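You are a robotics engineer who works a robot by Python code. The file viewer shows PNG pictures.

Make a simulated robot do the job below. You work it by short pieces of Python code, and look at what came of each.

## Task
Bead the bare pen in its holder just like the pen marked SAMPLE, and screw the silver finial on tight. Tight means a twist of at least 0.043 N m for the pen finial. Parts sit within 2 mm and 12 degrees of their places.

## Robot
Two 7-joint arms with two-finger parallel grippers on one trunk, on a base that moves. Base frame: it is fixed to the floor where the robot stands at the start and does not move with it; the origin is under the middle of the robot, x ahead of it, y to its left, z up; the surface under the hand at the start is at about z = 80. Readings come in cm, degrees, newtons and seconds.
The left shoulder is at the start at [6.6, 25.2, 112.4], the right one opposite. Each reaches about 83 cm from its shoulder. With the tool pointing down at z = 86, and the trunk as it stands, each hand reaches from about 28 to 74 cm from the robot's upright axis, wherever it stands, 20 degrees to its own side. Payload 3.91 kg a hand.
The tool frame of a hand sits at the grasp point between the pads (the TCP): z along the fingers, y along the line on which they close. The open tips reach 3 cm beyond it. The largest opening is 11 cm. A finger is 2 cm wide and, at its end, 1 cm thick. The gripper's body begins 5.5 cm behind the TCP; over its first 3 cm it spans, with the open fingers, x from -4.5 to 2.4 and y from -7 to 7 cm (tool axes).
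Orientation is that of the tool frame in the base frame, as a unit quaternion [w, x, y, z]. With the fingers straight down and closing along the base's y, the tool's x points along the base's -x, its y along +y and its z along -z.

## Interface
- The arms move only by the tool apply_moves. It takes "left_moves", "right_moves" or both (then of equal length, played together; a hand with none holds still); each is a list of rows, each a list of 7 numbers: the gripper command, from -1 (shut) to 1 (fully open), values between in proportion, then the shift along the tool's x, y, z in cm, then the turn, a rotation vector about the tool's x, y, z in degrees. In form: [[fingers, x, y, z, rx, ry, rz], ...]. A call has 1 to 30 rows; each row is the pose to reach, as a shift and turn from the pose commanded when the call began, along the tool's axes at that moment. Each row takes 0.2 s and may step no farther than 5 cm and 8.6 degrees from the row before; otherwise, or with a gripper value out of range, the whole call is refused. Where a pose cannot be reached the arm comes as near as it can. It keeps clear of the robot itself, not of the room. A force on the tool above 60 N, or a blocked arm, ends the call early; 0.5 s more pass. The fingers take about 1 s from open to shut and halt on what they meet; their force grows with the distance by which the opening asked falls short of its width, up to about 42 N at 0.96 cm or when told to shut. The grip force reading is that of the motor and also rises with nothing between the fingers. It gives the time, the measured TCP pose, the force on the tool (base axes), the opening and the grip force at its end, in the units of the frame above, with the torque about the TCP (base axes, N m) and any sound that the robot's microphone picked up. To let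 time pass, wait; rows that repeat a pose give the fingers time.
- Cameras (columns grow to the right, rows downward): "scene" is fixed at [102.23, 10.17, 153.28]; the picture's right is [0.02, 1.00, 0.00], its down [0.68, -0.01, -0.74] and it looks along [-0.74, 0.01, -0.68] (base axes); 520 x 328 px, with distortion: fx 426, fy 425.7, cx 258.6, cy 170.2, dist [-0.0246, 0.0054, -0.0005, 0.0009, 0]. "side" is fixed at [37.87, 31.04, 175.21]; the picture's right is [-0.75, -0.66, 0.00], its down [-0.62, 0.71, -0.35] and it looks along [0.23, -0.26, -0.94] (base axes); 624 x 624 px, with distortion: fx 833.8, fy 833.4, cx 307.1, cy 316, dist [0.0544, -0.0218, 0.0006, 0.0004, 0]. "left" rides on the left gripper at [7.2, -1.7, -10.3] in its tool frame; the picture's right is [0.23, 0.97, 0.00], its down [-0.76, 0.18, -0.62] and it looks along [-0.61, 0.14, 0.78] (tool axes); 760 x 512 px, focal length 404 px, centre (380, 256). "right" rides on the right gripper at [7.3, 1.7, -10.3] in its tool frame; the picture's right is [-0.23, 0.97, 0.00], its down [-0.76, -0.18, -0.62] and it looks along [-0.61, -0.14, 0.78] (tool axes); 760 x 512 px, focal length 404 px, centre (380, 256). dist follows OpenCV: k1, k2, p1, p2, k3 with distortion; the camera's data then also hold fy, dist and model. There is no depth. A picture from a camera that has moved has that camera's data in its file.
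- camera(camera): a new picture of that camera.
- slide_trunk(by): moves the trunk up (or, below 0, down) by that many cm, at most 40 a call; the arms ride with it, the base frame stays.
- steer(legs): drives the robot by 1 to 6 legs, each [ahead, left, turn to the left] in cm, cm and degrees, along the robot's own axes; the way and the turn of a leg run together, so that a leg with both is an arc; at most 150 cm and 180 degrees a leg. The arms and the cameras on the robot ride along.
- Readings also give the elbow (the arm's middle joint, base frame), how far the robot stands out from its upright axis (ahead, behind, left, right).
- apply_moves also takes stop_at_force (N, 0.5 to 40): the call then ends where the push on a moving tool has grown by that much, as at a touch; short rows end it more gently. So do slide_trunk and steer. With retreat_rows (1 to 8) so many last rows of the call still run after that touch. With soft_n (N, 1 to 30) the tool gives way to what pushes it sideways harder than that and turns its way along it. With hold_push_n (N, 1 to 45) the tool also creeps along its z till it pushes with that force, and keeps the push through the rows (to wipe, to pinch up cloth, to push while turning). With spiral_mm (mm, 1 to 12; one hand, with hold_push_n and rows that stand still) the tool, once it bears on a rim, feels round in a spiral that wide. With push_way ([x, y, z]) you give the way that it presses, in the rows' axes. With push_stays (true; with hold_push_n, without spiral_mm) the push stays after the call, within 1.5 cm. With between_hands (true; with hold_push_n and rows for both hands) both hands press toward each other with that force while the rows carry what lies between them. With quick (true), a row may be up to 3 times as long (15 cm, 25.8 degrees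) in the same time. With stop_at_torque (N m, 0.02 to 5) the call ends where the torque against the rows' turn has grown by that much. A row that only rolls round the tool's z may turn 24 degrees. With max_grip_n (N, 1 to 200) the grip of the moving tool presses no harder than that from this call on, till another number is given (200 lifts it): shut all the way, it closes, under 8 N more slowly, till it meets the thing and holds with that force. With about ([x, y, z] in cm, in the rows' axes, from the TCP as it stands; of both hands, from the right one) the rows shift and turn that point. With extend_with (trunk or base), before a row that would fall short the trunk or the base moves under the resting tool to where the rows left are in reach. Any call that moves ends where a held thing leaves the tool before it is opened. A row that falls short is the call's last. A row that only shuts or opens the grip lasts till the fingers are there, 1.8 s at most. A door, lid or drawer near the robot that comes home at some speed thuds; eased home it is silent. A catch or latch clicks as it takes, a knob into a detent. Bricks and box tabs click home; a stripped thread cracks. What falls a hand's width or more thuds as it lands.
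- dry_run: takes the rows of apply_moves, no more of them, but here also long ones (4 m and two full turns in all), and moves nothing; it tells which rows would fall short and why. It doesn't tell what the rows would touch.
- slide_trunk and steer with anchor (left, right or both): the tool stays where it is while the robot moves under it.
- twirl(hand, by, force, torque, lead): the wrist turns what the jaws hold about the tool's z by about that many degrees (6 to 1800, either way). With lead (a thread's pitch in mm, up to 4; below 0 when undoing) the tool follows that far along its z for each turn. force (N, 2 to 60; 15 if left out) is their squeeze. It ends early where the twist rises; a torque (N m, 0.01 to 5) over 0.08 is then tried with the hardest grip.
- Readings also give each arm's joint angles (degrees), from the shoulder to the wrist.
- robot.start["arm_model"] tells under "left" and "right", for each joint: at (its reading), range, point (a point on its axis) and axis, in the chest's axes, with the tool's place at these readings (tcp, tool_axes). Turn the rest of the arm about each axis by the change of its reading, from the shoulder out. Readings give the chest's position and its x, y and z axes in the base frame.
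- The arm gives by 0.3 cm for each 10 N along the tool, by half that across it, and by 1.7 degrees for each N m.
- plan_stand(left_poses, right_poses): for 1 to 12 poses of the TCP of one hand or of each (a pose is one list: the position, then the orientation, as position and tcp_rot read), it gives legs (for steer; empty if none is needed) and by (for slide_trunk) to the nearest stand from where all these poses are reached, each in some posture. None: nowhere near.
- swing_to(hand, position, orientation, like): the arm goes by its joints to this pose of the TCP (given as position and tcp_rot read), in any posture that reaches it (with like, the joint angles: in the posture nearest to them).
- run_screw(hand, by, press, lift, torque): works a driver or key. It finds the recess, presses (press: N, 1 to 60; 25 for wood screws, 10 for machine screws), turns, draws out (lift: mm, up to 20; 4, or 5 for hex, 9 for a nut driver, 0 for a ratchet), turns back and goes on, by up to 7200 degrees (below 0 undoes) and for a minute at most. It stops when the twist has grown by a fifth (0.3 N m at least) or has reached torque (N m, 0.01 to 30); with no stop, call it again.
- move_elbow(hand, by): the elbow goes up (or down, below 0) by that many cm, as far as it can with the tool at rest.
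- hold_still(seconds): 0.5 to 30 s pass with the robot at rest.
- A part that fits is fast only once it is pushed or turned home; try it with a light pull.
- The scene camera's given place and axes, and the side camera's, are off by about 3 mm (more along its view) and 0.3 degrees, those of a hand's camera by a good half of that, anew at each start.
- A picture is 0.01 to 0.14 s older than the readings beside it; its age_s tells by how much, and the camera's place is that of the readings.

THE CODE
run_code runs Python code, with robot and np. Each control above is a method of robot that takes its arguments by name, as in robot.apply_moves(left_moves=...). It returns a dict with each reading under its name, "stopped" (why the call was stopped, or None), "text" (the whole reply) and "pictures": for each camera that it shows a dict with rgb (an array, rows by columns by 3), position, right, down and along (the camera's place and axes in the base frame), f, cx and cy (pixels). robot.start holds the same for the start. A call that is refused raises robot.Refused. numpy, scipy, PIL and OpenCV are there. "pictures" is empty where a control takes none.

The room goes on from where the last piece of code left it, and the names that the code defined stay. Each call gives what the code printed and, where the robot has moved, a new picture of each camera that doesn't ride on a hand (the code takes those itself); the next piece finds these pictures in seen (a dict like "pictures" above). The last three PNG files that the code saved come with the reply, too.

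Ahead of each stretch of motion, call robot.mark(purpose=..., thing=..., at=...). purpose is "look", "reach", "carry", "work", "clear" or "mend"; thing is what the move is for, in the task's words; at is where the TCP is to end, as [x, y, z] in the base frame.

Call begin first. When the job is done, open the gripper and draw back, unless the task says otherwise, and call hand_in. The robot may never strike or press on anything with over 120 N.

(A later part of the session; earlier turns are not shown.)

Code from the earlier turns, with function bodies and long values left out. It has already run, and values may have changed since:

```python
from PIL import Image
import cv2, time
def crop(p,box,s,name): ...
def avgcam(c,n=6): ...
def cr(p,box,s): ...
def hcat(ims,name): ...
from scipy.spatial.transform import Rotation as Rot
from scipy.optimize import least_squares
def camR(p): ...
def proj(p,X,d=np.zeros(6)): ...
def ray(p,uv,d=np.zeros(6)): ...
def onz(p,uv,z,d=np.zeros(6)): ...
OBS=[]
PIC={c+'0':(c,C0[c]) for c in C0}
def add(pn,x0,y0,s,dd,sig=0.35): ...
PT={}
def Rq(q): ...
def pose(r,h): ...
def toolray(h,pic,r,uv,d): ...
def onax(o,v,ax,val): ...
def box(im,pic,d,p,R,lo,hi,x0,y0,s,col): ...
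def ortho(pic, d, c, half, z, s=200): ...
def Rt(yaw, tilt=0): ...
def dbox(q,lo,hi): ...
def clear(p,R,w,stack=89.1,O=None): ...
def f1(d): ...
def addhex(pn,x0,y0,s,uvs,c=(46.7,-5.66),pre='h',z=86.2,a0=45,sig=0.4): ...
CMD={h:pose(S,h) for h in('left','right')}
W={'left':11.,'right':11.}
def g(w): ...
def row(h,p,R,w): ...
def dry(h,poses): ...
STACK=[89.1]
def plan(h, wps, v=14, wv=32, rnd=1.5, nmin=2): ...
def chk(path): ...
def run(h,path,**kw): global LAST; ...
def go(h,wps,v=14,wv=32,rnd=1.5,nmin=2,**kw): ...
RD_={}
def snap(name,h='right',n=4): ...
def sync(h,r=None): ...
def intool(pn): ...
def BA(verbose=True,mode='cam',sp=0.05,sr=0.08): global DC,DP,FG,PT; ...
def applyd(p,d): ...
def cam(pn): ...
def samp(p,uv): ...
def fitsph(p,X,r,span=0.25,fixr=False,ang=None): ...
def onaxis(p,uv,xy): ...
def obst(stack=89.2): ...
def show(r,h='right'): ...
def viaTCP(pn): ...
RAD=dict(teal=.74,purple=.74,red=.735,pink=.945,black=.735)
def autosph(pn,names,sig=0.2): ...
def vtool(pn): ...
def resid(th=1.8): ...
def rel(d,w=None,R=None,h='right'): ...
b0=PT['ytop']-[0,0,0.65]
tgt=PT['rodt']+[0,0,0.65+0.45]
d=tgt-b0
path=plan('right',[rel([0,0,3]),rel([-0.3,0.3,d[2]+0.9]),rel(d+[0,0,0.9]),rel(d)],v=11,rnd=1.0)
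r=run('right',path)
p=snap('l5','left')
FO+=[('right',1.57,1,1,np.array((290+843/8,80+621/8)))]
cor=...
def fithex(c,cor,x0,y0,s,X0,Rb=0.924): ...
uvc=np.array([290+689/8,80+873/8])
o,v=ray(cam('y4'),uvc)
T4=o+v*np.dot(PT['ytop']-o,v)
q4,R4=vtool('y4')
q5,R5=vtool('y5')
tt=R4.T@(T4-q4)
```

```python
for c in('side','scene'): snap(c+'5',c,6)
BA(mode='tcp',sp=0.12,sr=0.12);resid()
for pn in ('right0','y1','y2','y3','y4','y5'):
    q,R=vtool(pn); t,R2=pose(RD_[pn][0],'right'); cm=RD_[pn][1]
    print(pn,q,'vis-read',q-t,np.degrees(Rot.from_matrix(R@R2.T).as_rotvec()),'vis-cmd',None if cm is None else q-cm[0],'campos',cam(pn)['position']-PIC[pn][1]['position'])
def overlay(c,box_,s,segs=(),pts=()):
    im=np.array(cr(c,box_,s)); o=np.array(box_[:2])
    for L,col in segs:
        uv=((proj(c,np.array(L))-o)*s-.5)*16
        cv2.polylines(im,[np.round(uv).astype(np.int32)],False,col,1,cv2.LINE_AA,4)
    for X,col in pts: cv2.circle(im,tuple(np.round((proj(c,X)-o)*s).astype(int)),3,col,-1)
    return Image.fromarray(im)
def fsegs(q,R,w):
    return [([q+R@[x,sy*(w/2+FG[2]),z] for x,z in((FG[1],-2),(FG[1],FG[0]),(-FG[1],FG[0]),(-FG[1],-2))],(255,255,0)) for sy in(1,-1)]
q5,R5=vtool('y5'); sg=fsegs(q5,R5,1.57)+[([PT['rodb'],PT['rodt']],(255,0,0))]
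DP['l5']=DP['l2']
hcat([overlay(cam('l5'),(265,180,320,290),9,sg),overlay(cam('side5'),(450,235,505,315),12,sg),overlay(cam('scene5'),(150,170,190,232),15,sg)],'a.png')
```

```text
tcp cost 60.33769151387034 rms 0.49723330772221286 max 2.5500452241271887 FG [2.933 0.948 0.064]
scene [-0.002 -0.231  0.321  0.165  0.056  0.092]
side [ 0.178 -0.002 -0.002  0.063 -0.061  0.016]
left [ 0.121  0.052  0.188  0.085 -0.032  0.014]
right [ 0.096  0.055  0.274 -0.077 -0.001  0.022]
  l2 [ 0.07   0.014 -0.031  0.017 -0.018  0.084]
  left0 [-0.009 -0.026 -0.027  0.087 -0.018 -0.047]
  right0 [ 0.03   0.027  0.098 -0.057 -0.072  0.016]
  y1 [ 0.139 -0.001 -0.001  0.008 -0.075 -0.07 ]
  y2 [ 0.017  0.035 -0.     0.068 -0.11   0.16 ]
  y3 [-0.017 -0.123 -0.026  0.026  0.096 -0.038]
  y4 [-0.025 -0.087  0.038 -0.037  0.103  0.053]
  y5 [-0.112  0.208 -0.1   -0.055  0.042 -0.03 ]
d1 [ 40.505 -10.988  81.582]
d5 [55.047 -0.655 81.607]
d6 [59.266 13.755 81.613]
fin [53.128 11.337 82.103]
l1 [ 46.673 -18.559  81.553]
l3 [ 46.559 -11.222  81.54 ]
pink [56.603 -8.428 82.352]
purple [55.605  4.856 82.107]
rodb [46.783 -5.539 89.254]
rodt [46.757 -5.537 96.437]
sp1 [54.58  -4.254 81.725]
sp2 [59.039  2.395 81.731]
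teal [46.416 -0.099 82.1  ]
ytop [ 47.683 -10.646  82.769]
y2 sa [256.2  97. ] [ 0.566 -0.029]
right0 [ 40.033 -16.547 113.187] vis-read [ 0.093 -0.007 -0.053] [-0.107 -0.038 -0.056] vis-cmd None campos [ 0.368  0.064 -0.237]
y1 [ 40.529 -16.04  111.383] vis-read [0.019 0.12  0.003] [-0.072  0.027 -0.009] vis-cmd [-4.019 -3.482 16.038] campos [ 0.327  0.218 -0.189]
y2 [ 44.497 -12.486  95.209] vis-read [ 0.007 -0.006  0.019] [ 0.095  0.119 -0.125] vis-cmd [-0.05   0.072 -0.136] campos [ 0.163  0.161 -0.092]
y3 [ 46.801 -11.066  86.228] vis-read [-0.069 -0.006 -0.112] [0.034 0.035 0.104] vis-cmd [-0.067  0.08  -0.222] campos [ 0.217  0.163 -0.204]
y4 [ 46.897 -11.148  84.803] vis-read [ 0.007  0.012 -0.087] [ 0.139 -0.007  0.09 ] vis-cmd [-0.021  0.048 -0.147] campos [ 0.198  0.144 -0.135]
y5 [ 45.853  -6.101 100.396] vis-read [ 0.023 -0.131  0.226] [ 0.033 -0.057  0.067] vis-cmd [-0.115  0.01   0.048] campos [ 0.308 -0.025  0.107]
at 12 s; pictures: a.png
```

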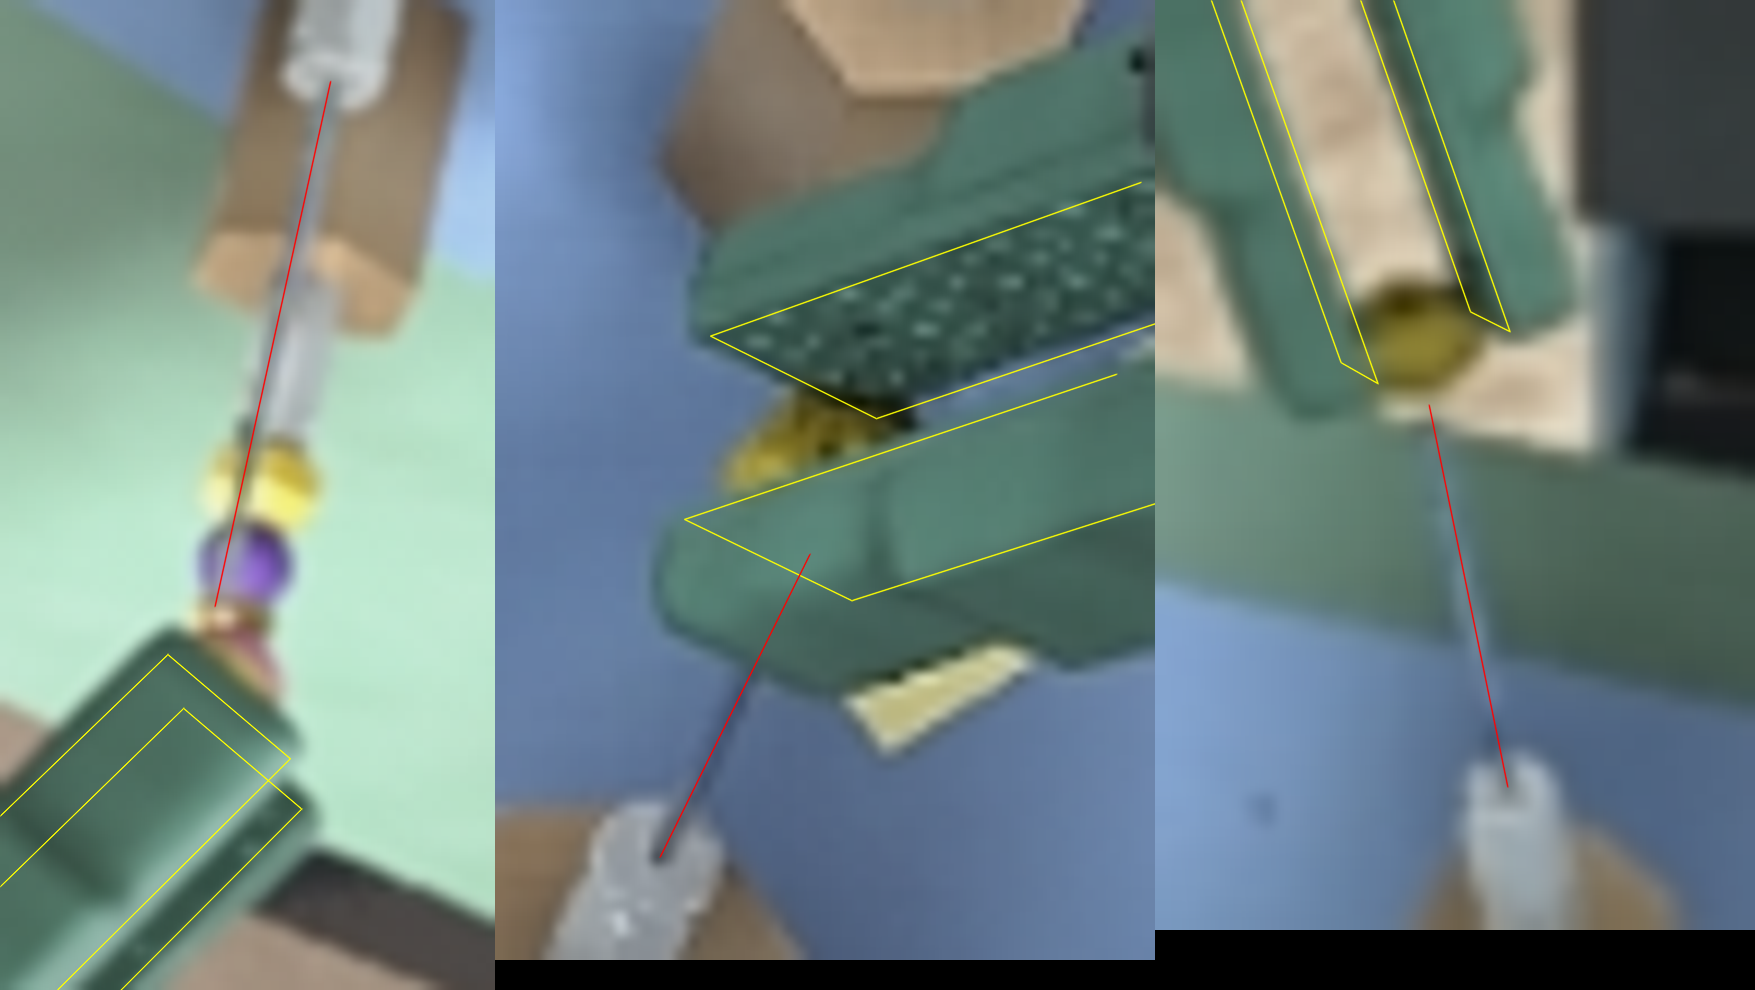

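```python
def strip(c,A,B,half=0.5,s=120,ext=0.4):
    ax=(B-A)/np.linalg.norm(B-A); v=(A+B)/2-c['position']; e=np.cross(v,ax); e/=np.linalg.norm(e)
    L=np.linalg.norm(B-A); t=L+ext-(np.arange(int((L+2*ext)*s))+.5)/s; u=(np.arange(int(2*half*s*2))+.5)/(2*s)-half
    Q=A+t[:,None,None]*ax+u[None,:,None]*e
    uv=proj(c,Q.reshape(-1,3)).reshape(len(t),len(u),2).astype(np.float32)-.5
    im=cv2.remap(c['rgb'],uv[...,0],uv[...,1],cv2.INTER_CUBIC)
    for k in range(0,len(t),16):
        for x in(-.12,.12): im[k:k+4,int((x+half)*2*s)]=(255,0,0)
    im[int(ext*s),::4]=(255,0,0)
    print(e); return Image.fromarray(im)
hcat([strip(cam(pn),PT['rodb'],PT['rodt']) for pn in('y1','y2','y5','side0','scene0','l2')],'a.png')
print(np.mean([PT['h%d'%k] for k in range(6)],0),(PT['h1']+PT['h4'])/2,(PT['h2']+PT['h5'])/2,PT['h2']+PT['h4']-PT['h3'],PT['hb2']+PT['hb4']-PT['hb3'])
cor3={(0,-1):(553,301),(0,1):(566,408),(1,-1):(754,317),(1,1):(767,415),(-1,-1):(418,416),(-1,1):(428,510),(0,2):(603,534),(1,2):(722,538),(2,2):(748,594),(3,2):(668,654),(4,2):(552,650),(5,2):(522,594),('c',2):(635,594),(2,1):(818,526)}
for Rb in(0.9,0.915,0.924):
    x3=fithex(cam('y3'),cor3,290,80,8,b0,Rb); x5=fithex(cam('y5'),cor,290,80,8,tgt,Rb); print(Rb,x3[:3]-PT['ytop'],x5[:3]-PT['rodt'])
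```

```text
[ 0.557 -0.83   0.002]
[ 0.651 -0.759  0.003]
[ 0.383 -0.924  0.002]
[-0.972 -0.233 -0.003]
[-0.273  0.962 -0.001]
[-0.94  -0.342 -0.003]
[46.785 -5.539 86.459] [46.783 -5.526 86.468] [46.809 -5.529 86.443] [46.79  -5.507 86.463] [46.726 -5.613 81.526]
hex [ 47.455 -10.737  82.278  -1.131   0.635   3.848   0.255   0.528] 0.5684625215010897
hex [46.577 -5.678 97.798 -1.858  1.491 -1.523  0.235  0.515] 0.8453622730859252
0.9 [-0.228 -0.091 -0.491] [-0.18  -0.141  1.361]
hex [ 47.593 -10.681  82.177  -1.164   0.68    3.821   0.257   0.534] 0.5965528633310271
hex [46.714 -5.621 97.717 -1.719  1.32  -1.479  0.238  0.521] 0.8129454122415893
0.915 [-0.09  -0.035 -0.592] [-0.043 -0.084  1.28 ]
hex [ 47.677 -10.648  82.116  -1.181   0.7     3.805   0.258   0.538] 0.6395092498001418
hex [46.797 -5.587 97.668 -1.636  1.215 -1.453  0.24   0.524] 0.7941477155228824
0.924 [-0.006 -0.002 -0.653] [ 0.04  -0.05   1.231]
at 12 s; pictures: a.png
```

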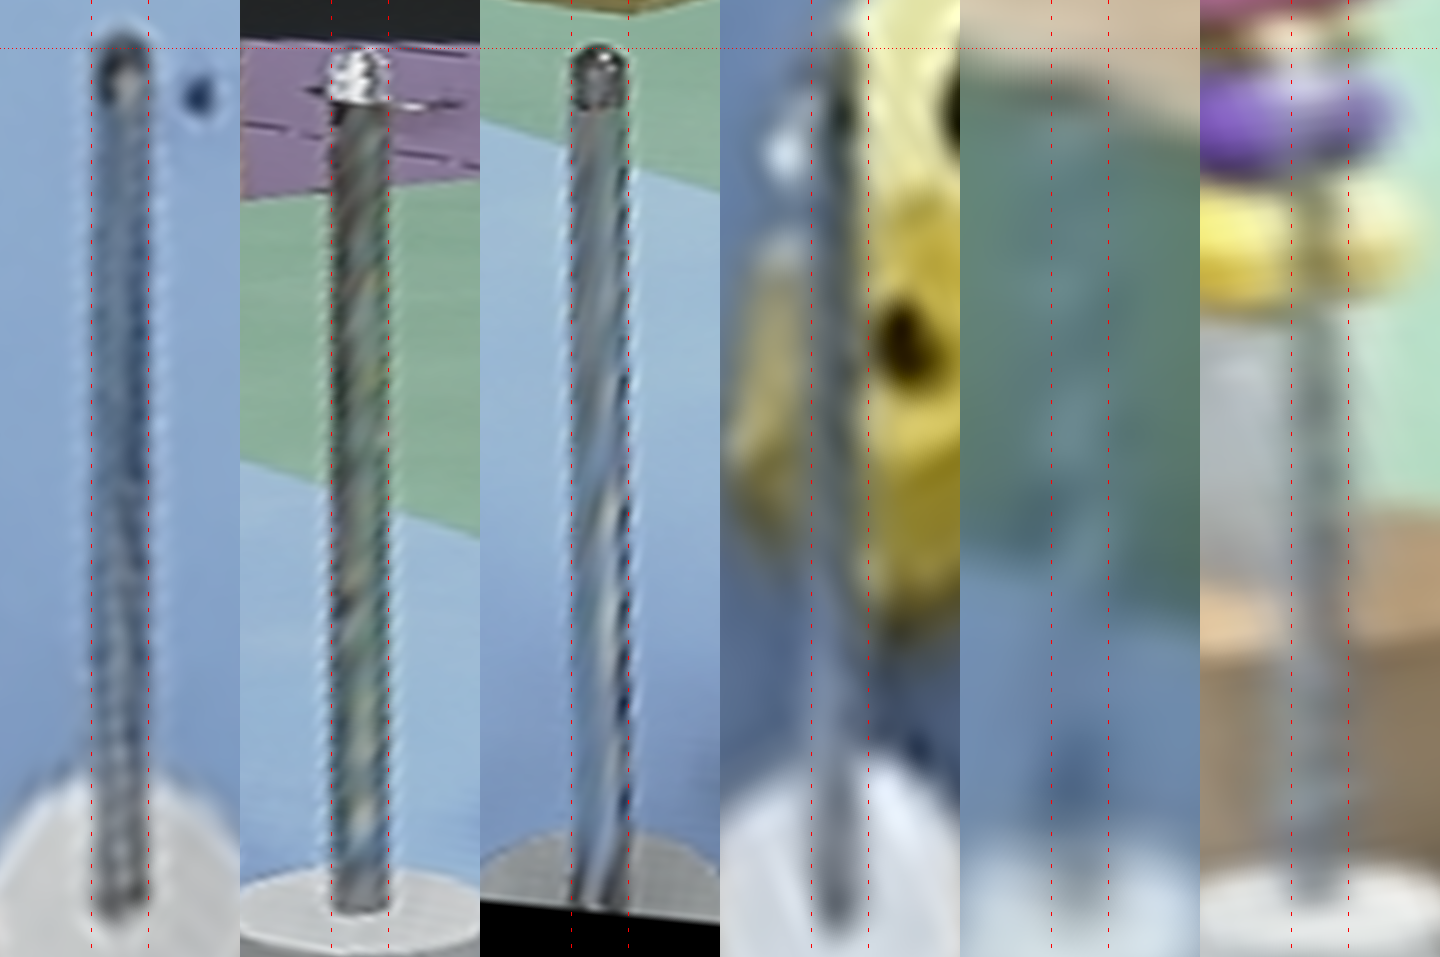

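```python
dx,dy=0.01,0.08
zs=[0.1,0.25,0.42,0.58,0.74,0.92,1.15,1.5,2.0,2.5,3,3.5,4,4.5,5,5.5,6,6.5,7,7.4,7.6]
r=run('right',[rel([dx,dy,-z]) for z in zs],stop_at_force=3)
p=snap('y6'); crop(p,(290,60,460,270),6,'b.png')
```

```text
t 16.1 stop None pos [45.78 -6.1  92.7 ] err [-0.198 -0.069 -0.048] rerr [-0.089  0.01   0.08 ] F [0.7, 0.0, 0.8] T [-0.02, 0.01, 0.02] w 1.57 12.0
  > right joints allow a turn about the tool's z of: [330.0, -110.0]
cam in tool [  7.147   1.798 -10.51 ] [-27.443 -34.411  98.76 ]
at 16 s; pictures: scene, side, b.png
```

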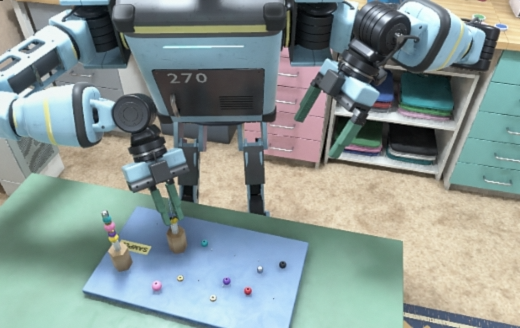

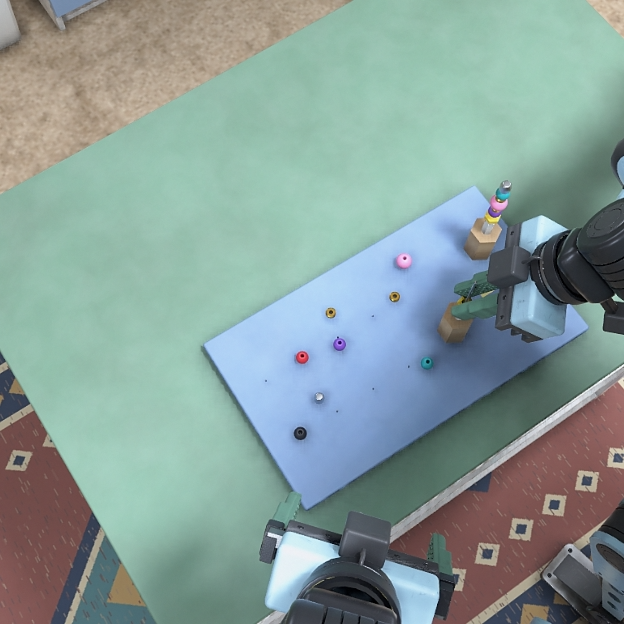

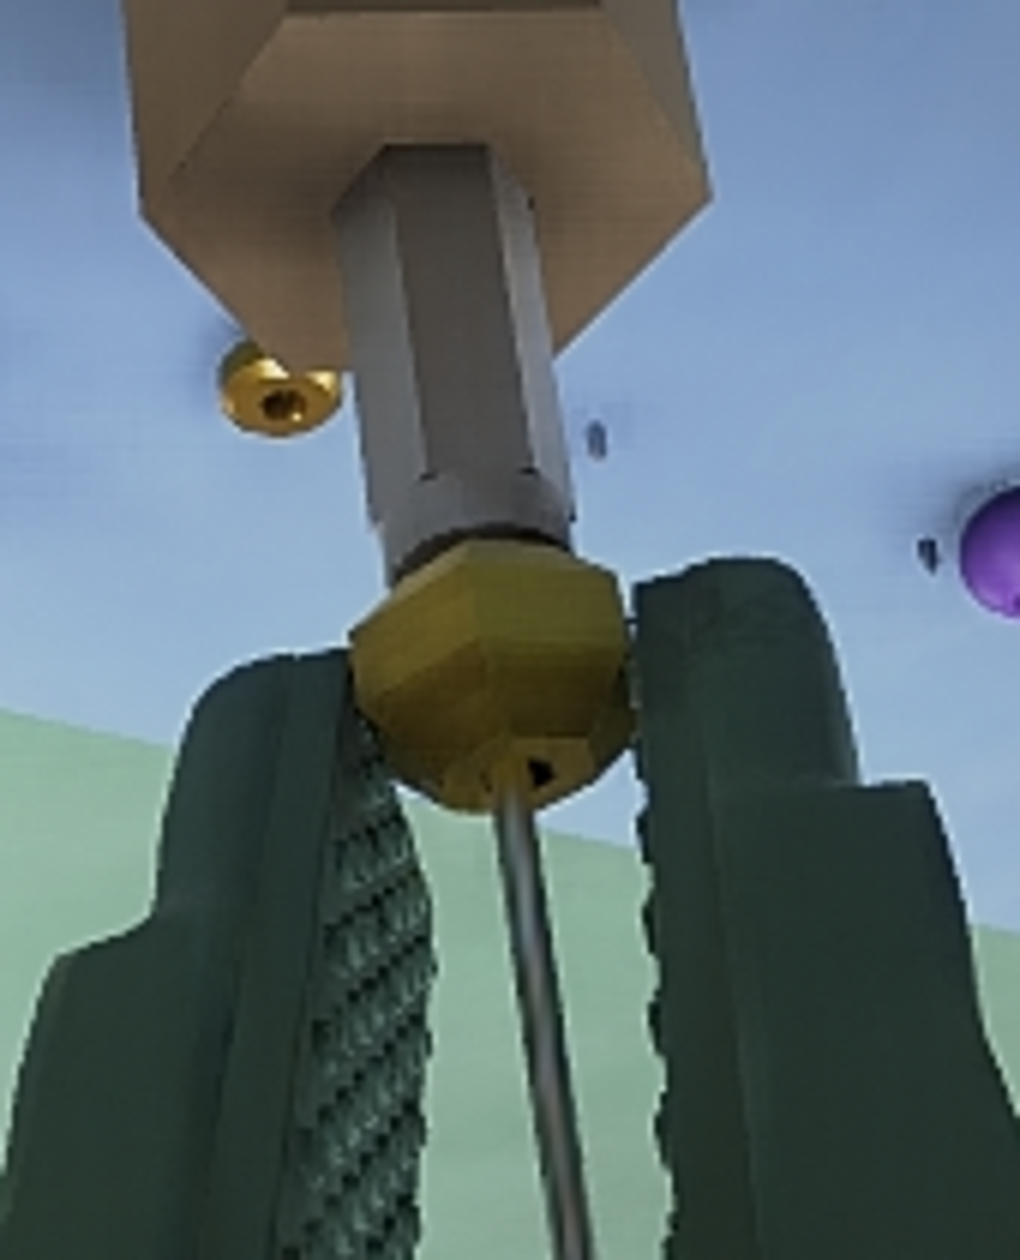

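```python
def mark(pu,th,at): robot.mark(purpose=pu,thing=th,at=[float(x) for x in at])
mark('clear','yellow bead',CMD['right'][0]+[0,0,8.5])
r=run('right',[rel([0,0,0],2.6)])
STACK[0]=90.6
RP=Rt(-30); pP=np.array([*PT['purple'][:2],84.58])
path=plan('right',[rel([0,0,9]),(pP+[-2,-2.5,14],Rt(-12,10),2.6),(pP+[0,0,7],RP,2.6),(pP+[0,0,1.8],RP,2.6)],v=13,wv=34,rnd=1.2); print(len(path),chk(path))
d=robot.dry_run(right_moves=[row('right',*q) for q in path]); print(d['text'])
if 'every row' in d['text'] and min(chk(path).values())>0.25:
    mark('reach','purple bead',pP)
    r=run('right',path)
    p=snap('p1'); crop(p,(0,0,760,330),2,'a.png'); crop(p,(290,80,460,230),8,'b.png')
```

```text
t 16.6 stop None pos [45.78 -6.1  92.7 ] err [-0.198 -0.069 -0.048] rerr [-0.089  0.01   0.08 ] F [0.1, -1.0, -0.4] T [0.03, 0.02, 0.02] w 2.56 0.0
  > right joints allow a turn about the tool's z of: [330.0, -110.0]
18 {'body': 3.6, 'box': 3.6, 'fing': 0.3, 'fl': 7.6, 'cam': 8.1}
every row is in reach
t 20.6 stop None pos [55.49  4.83 86.14] err [-0.115 -0.026 -0.24 ] rerr [0.17  0.192 0.204] F [0.1, 0.3, -0.4] T [-0.03, 0.01, 0.04] w 2.56 0.1
  > right joints allow a turn about the tool's z of: [260.0, -80.0]
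cam in tool [  7.376   1.701 -10.486] [-27.532 -34.516  98.712]
at 21 s; pictures: scene, side, a.png, b.png
```

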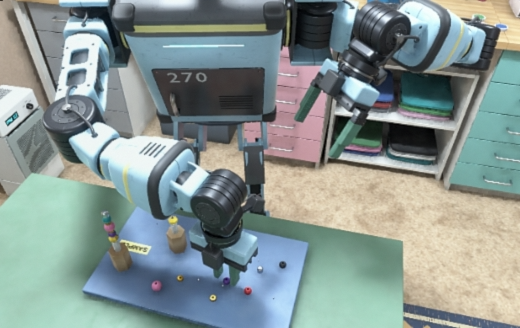

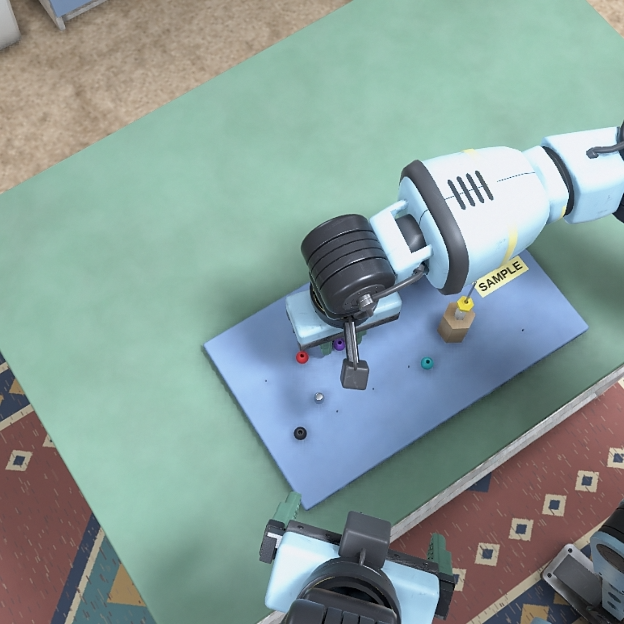

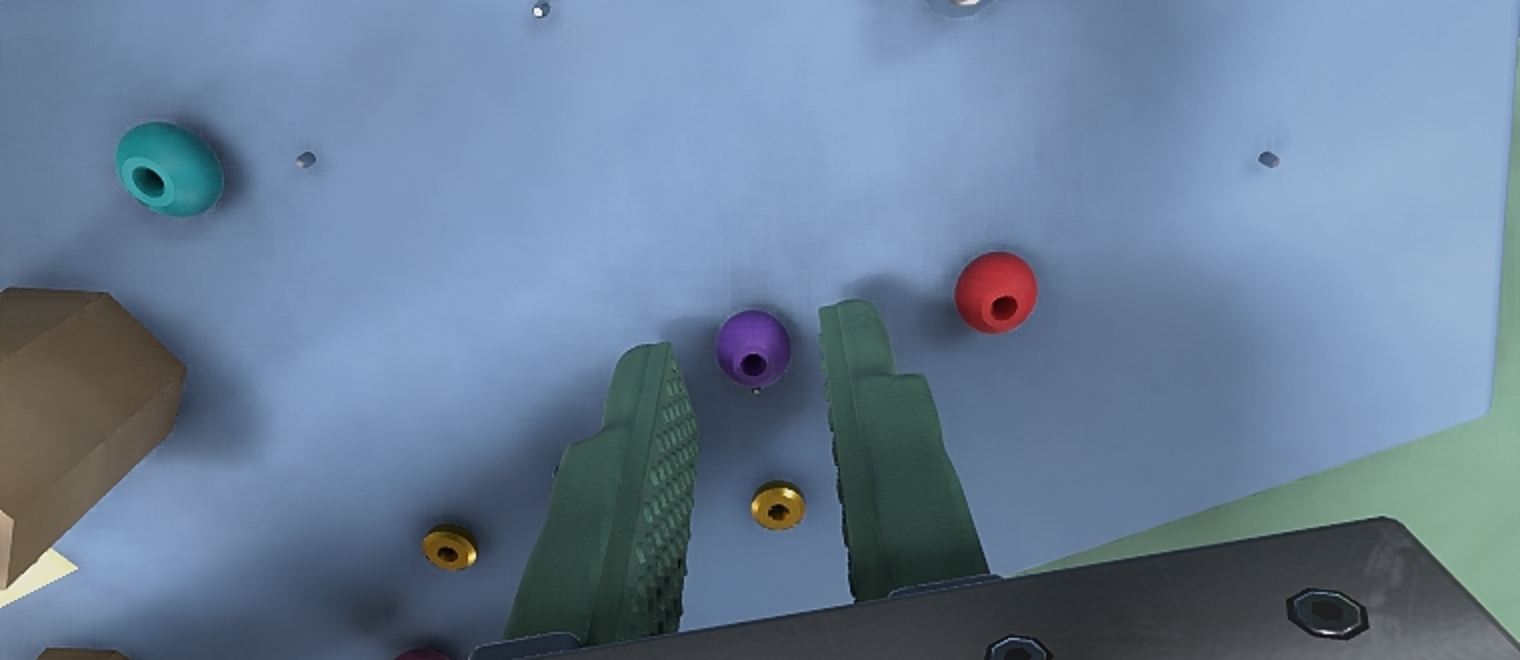

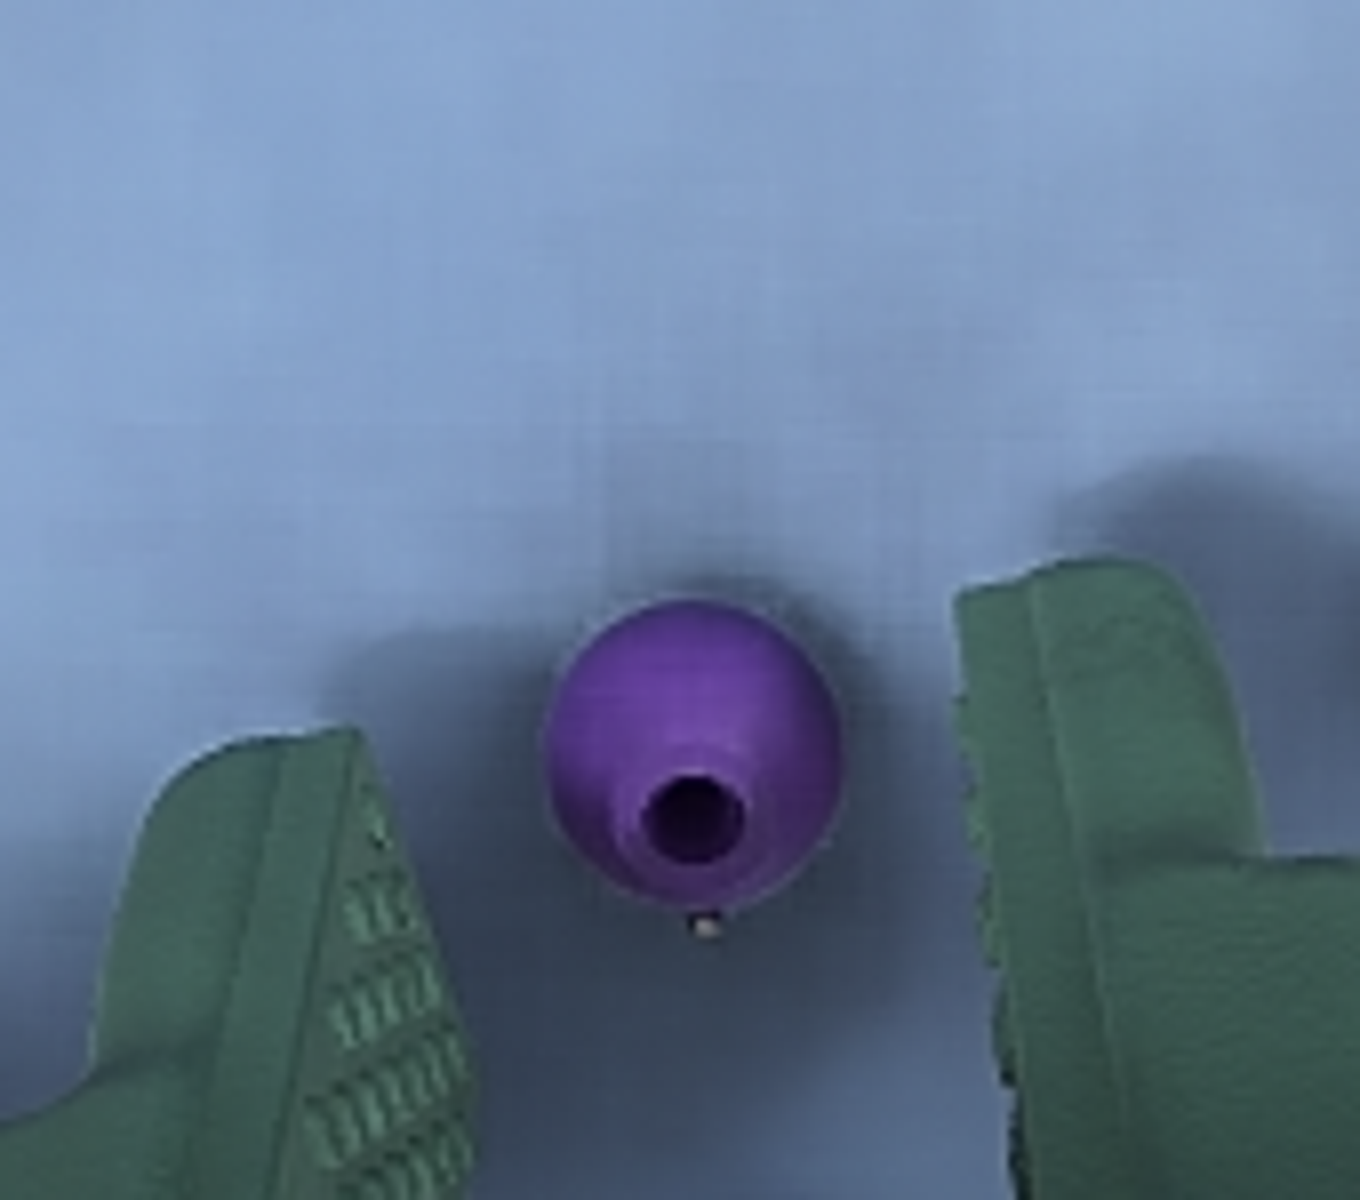

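```python
add('p1',0,0,2,dict(d2=(306,160),d6=(1269,159.5),d3=(541,10),sp1=(450,547),sp2=(778,505),hb0=(186,369),hb1=(108,292)),0.4)
PT['hb0']=PT['h0']-[0,0,5];PT['hb1']=PT['h1']-[0,0,5]
OBS[:]=[o for o in OBS if o[1] not in('hb0','hb1')]
autosph('p1',['teal','purple','red'])
def rep(pns):
    for pn in pns:
        q,R=vtool(pn); t,R2=pose(RD_[pn][0],'right'); cm=RD_[pn][1]
        print(pn,q,'vis-read',q-t,'vis-cmd',q-cm[0],np.degrees(Rot.from_matrix(R@cm[1].T).as_rotvec()))
t0=time.time();BA(mode='tcp',sp=0.1,sr=0.1);resid();rep(['y2','y3','y4','y5','p1']);print(time.time()-t0)
q,R=vtool('p1'); print('bead in tool',R.T@(PT['purple']-q),'move',PT['purple']-R@[0,0,2.45]-q)
print('hole',onz(cam('p1'),np.array([290+693/8,80+819/8]),PT['purple'][2]+.65)-PT['purple'])
```

```text
skip p1 teal 0.7918640532887027 0.027763651537749734
skip p1 purple 0.6246578453895344 0.030184232479515127
tcp cost 65.36470282523565 rms 0.5096757973119741 max 2.619426876642592 FG [2.923 0.949 0.066]
scene [-0.012 -0.235  0.359  0.178  0.048  0.104]
side [ 0.196 -0.011  0.023  0.061 -0.049  0.025]
left [ 0.123  0.066  0.176  0.112 -0.042  0.02 ]
right [ 0.099  0.061  0.256 -0.085 -0.013  0.033]
  l2 [ 0.041  0.025 -0.004  0.008 -0.019  0.071]
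  left0 [-0.023 -0.033 -0.023  0.079 -0.02  -0.04 ]
  p1 [ 0.1   -0.006 -0.069 -0.031 -0.004  0.039]
  right0 [ 0.012  0.008  0.108 -0.047 -0.066  0.014]
  y1 [ 0.116 -0.021  0.01   0.017 -0.061 -0.067]
  y2 [ 0.013  0.03  -0.004  0.072 -0.104  0.149]
  y3 [-0.02  -0.119 -0.034  0.037  0.095 -0.048]
  y4 [-0.025 -0.081  0.026 -0.025  0.094  0.038]
  y5 [-0.118  0.204 -0.103 -0.041  0.04  -0.031]
d1 [ 40.481 -11.003  81.606]
d5 [55.018 -0.676 81.628]
d6 [59.241 13.732 81.631]
fin [53.104 11.31  82.122]
l1 [ 46.644 -18.568  81.578]
l3 [ 46.531 -11.236  81.564]
pink [56.571 -8.446 82.373]
purple [55.577  4.832 82.127]
rodb [46.757 -5.557 89.271]
rodt [46.733 -5.554 96.448]
sp1 [54.551 -4.272 81.743]
sp2 [59.007  2.374 81.745]
teal [46.392 -0.12  82.122]
ytop [ 47.655 -10.661  82.792]
y1 rodt [545.286 139.429] [0.585 0.161]
y2 sa [256.2  97. ] [ 0.559 -0.024]
y2 [ 44.494 -12.489  95.204] vis-read [ 0.004 -0.009  0.014] vis-cmd [-0.054  0.068 -0.141] [-0.109  0.101 -0.067]
y3 [ 46.796 -11.071  86.232] vis-read [-0.074 -0.011 -0.108] vis-cmd [-0.073  0.075 -0.219] [-0.173  0.022  0.156]
y4 [ 46.888 -11.154  84.81 ] vis-read [-0.002  0.006 -0.08 ] vis-cmd [-0.03   0.042 -0.14 ] [-0.075 -0.02   0.137]
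y5 [ 45.85   -6.109 100.389] vis-read [ 0.02  -0.139  0.219] vis-cmd [-0.118  0.002  0.041] [-0.168 -0.063  0.115]
p1 [55.527  4.931 86.195] vis-read [0.037 0.101 0.055] vis-cmd [-0.078  0.075 -0.185] [0.153 0.126 0.175]
2.6559677124023438
bead in tool [-0.106 -0.066  4.068] move [ 0.056 -0.106 -1.618]
hole [-0.009 -0.006  0.65 ]
at 21 s; pictures: none, as the robot has not moved
```

```python
r=go('right',[rel([0.05,-0.11,-1.62])],v=3,stop_at_force=4)
if not r['stopped']:
    r=run('right',[rel([0,0,0],0)],max_grip_n=14)
p=snap('p2'); crop(p,(0,0,760,330),2,'a.png'); crop(p,(310,130,450,240),9,'b.png')
```

```text
t 21.9 stop None pos [55.55  4.88 84.74] err [-0.105  0.134 -0.02 ] rerr [0.14  0.081 0.204] F [0.6, 0.6, -0.4] T [-0.01, -0.02, 0.02] w 2.56 0.0
  > right joints allow a turn about the tool's z of: [260.0, -80.0]
t 23.3 stop None pos [55.55  4.88 84.74] err [-0.105  0.134 -0.02 ] rerr [0.251 0.051 0.204] F [-0.4, -0.2, -1.4] T [-0.02, 0.01, -0.01] w 1.36 12.7
  > right joints allow a turn about the tool's z of: [260.0, -80.0]
cam in tool [  7.328   1.549 -10.313] [-27.492 -34.728  98.751]
at 23 s; pictures: scene, side, a.png, b.png
```

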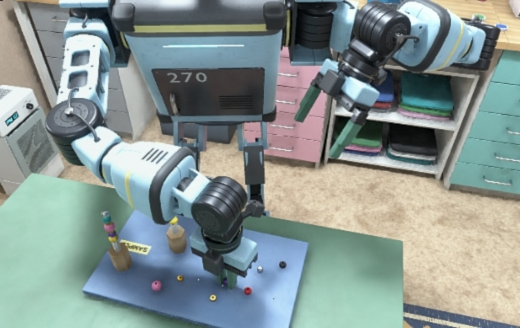

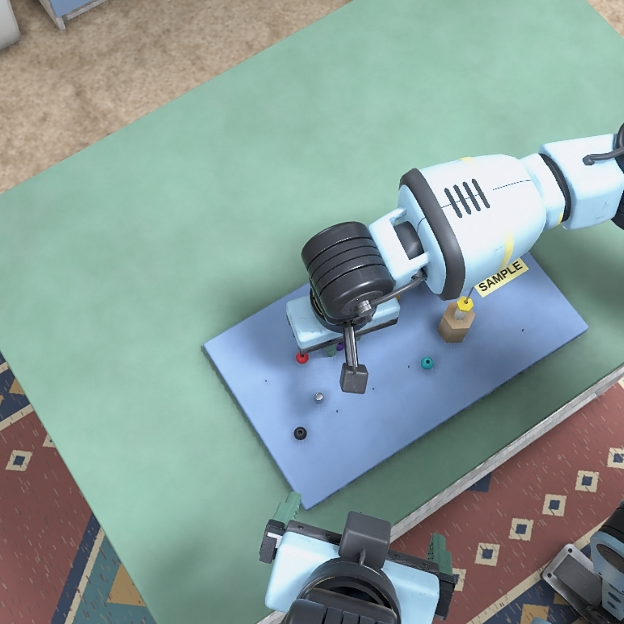

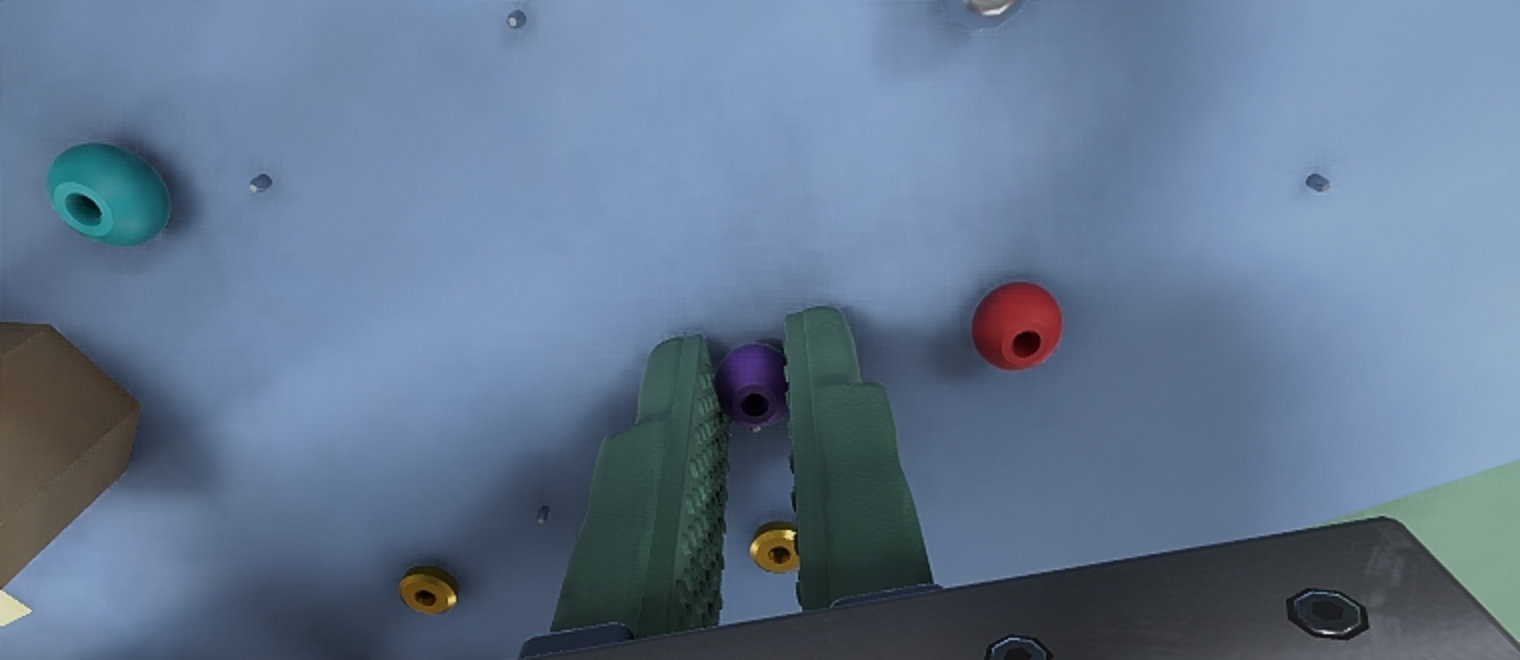

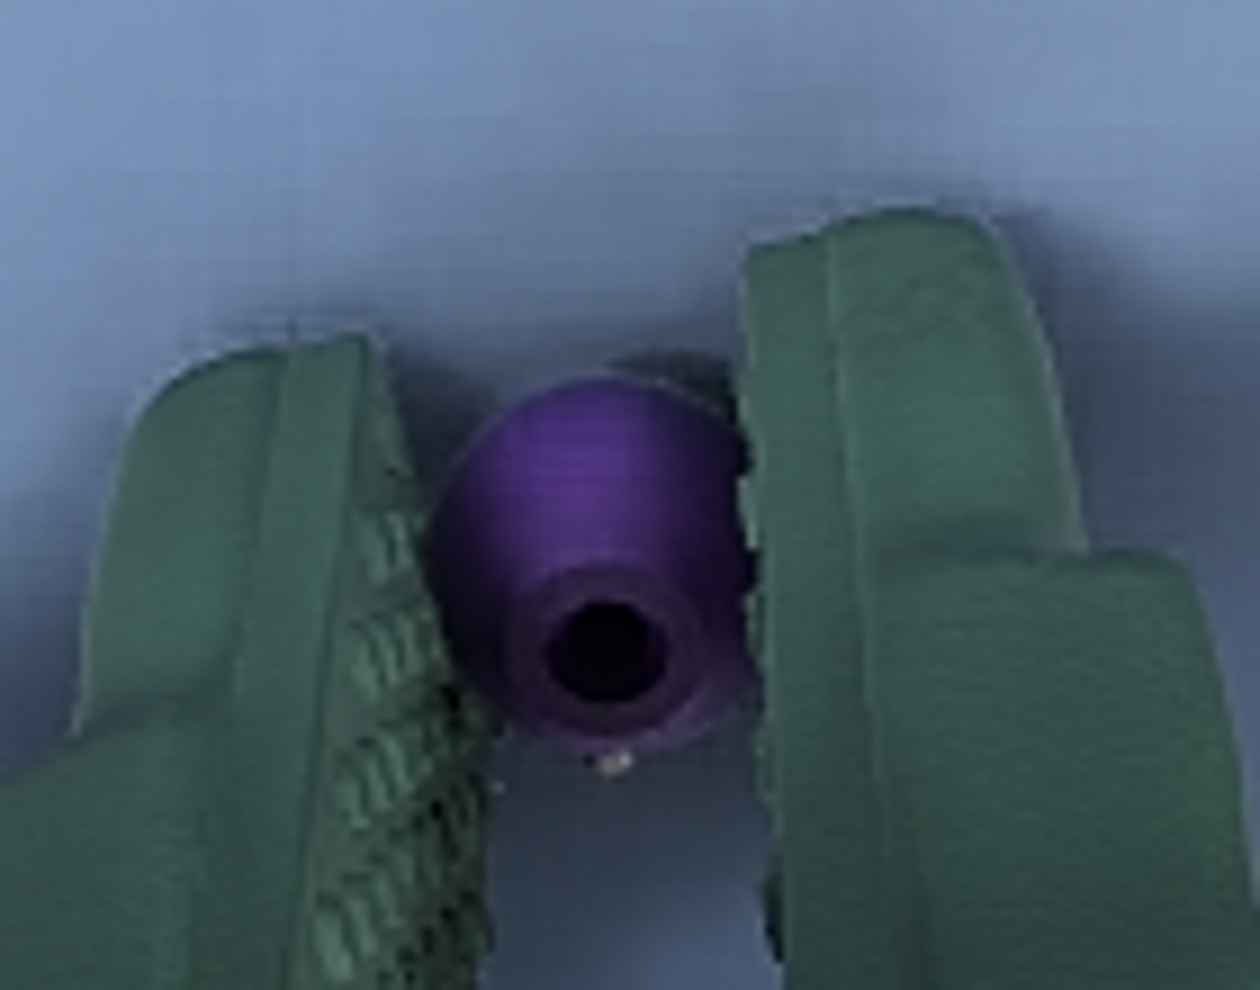

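```python
add('p2',0,0,2,dict(d2=(260.5,183),d6=(1318,182.5),d3=(516,19),sp1=(428.5,590),d5=(543,514)),0.4)
def fit(v=False): BA(v,mode='tcp',sp=0.1,sr=0.1)
fit(); autosph('p1',['teal','purple']); autosph('p2',['teal','red']); fit(); rep(['p1','p2'])
q,R=vtool('p2'); top=onz(cam('p2'),np.array([310+606/9,130+651/9]),PT['purple'][2]+.65); TT=R.T@(top-q); print(top-PT['purple'],TT)
def carry(name,TT,hh,R,above=1.8,via=None):
    pe=PT['rodt']+[0,0,above+hh]-R@TT+[0.08,-0.03,0.05]; p0=CMD['right'][0]
    u=pe-p0; u[2]=0; u/=np.linalg.norm(u)
    wps=[rel([0,0,3])]+(via if via else [(pe-3.5*u+[0,0,0.7],R,0)])+[(pe+[0,0,0.7],R,0),(pe,R,0)]
    path=plan('right',wps,v=11,rnd=1.0); c=chk([(a,b_,1.6) for a,b_,_ in path]); print(len(path),c)
    d=robot.dry_run(right_moves=[row('right',*q) for q in path]); print(d['text'])
    assert 'every row' in d['text'] and min(c.values())>0.5
    mark('carry',name,[pe[0],pe[1],STACK[0]+3.2]); return run('right',path)
r=carry('purple bead',TT,0.65,RP)
p=snap('p3'); crop(p,(0,0,760,330),2,'a.png'); crop(p,(310,130,450,240),9,'b.png');crop(p,(310,0,450,130),8,'c.png')
```

```text
p1 [55.52   4.929 86.217] vis-read [0.03  0.099 0.077] vis-cmd [-0.085  0.073 -0.163] [0.163 0.111 0.16 ]
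p2 [55.571  4.894 84.665] vis-read [ 0.021  0.014 -0.075] vis-cmd [-0.084  0.148 -0.095] [0.161 0.031 0.166]
[0.033 0.023 0.65 ] [-0.045 -0.029  1.865]
14 {'body': 4.2, 'box': 8.3, 'fing': 1.6, 'fl': 8.5, 'cam': 9.5}
every row is in reach
t 26.5 stop None pos [ 46.63  -5.45 100.59] err [-0.151  0.088 -0.232] rerr [0.251 0.051 0.204] F [-0.1, 0.1, -0.5] T [-0.04, 0.0, -0.01] w 1.36 12.1
  > right joints allow a turn about the tool's z of: [240.0, -100.0]
cam in tool [  7.13    1.767 -10.623] [-27.557 -34.657  98.761]
at 26 s; pictures: scene, side, a.png, b.png, c.png
```

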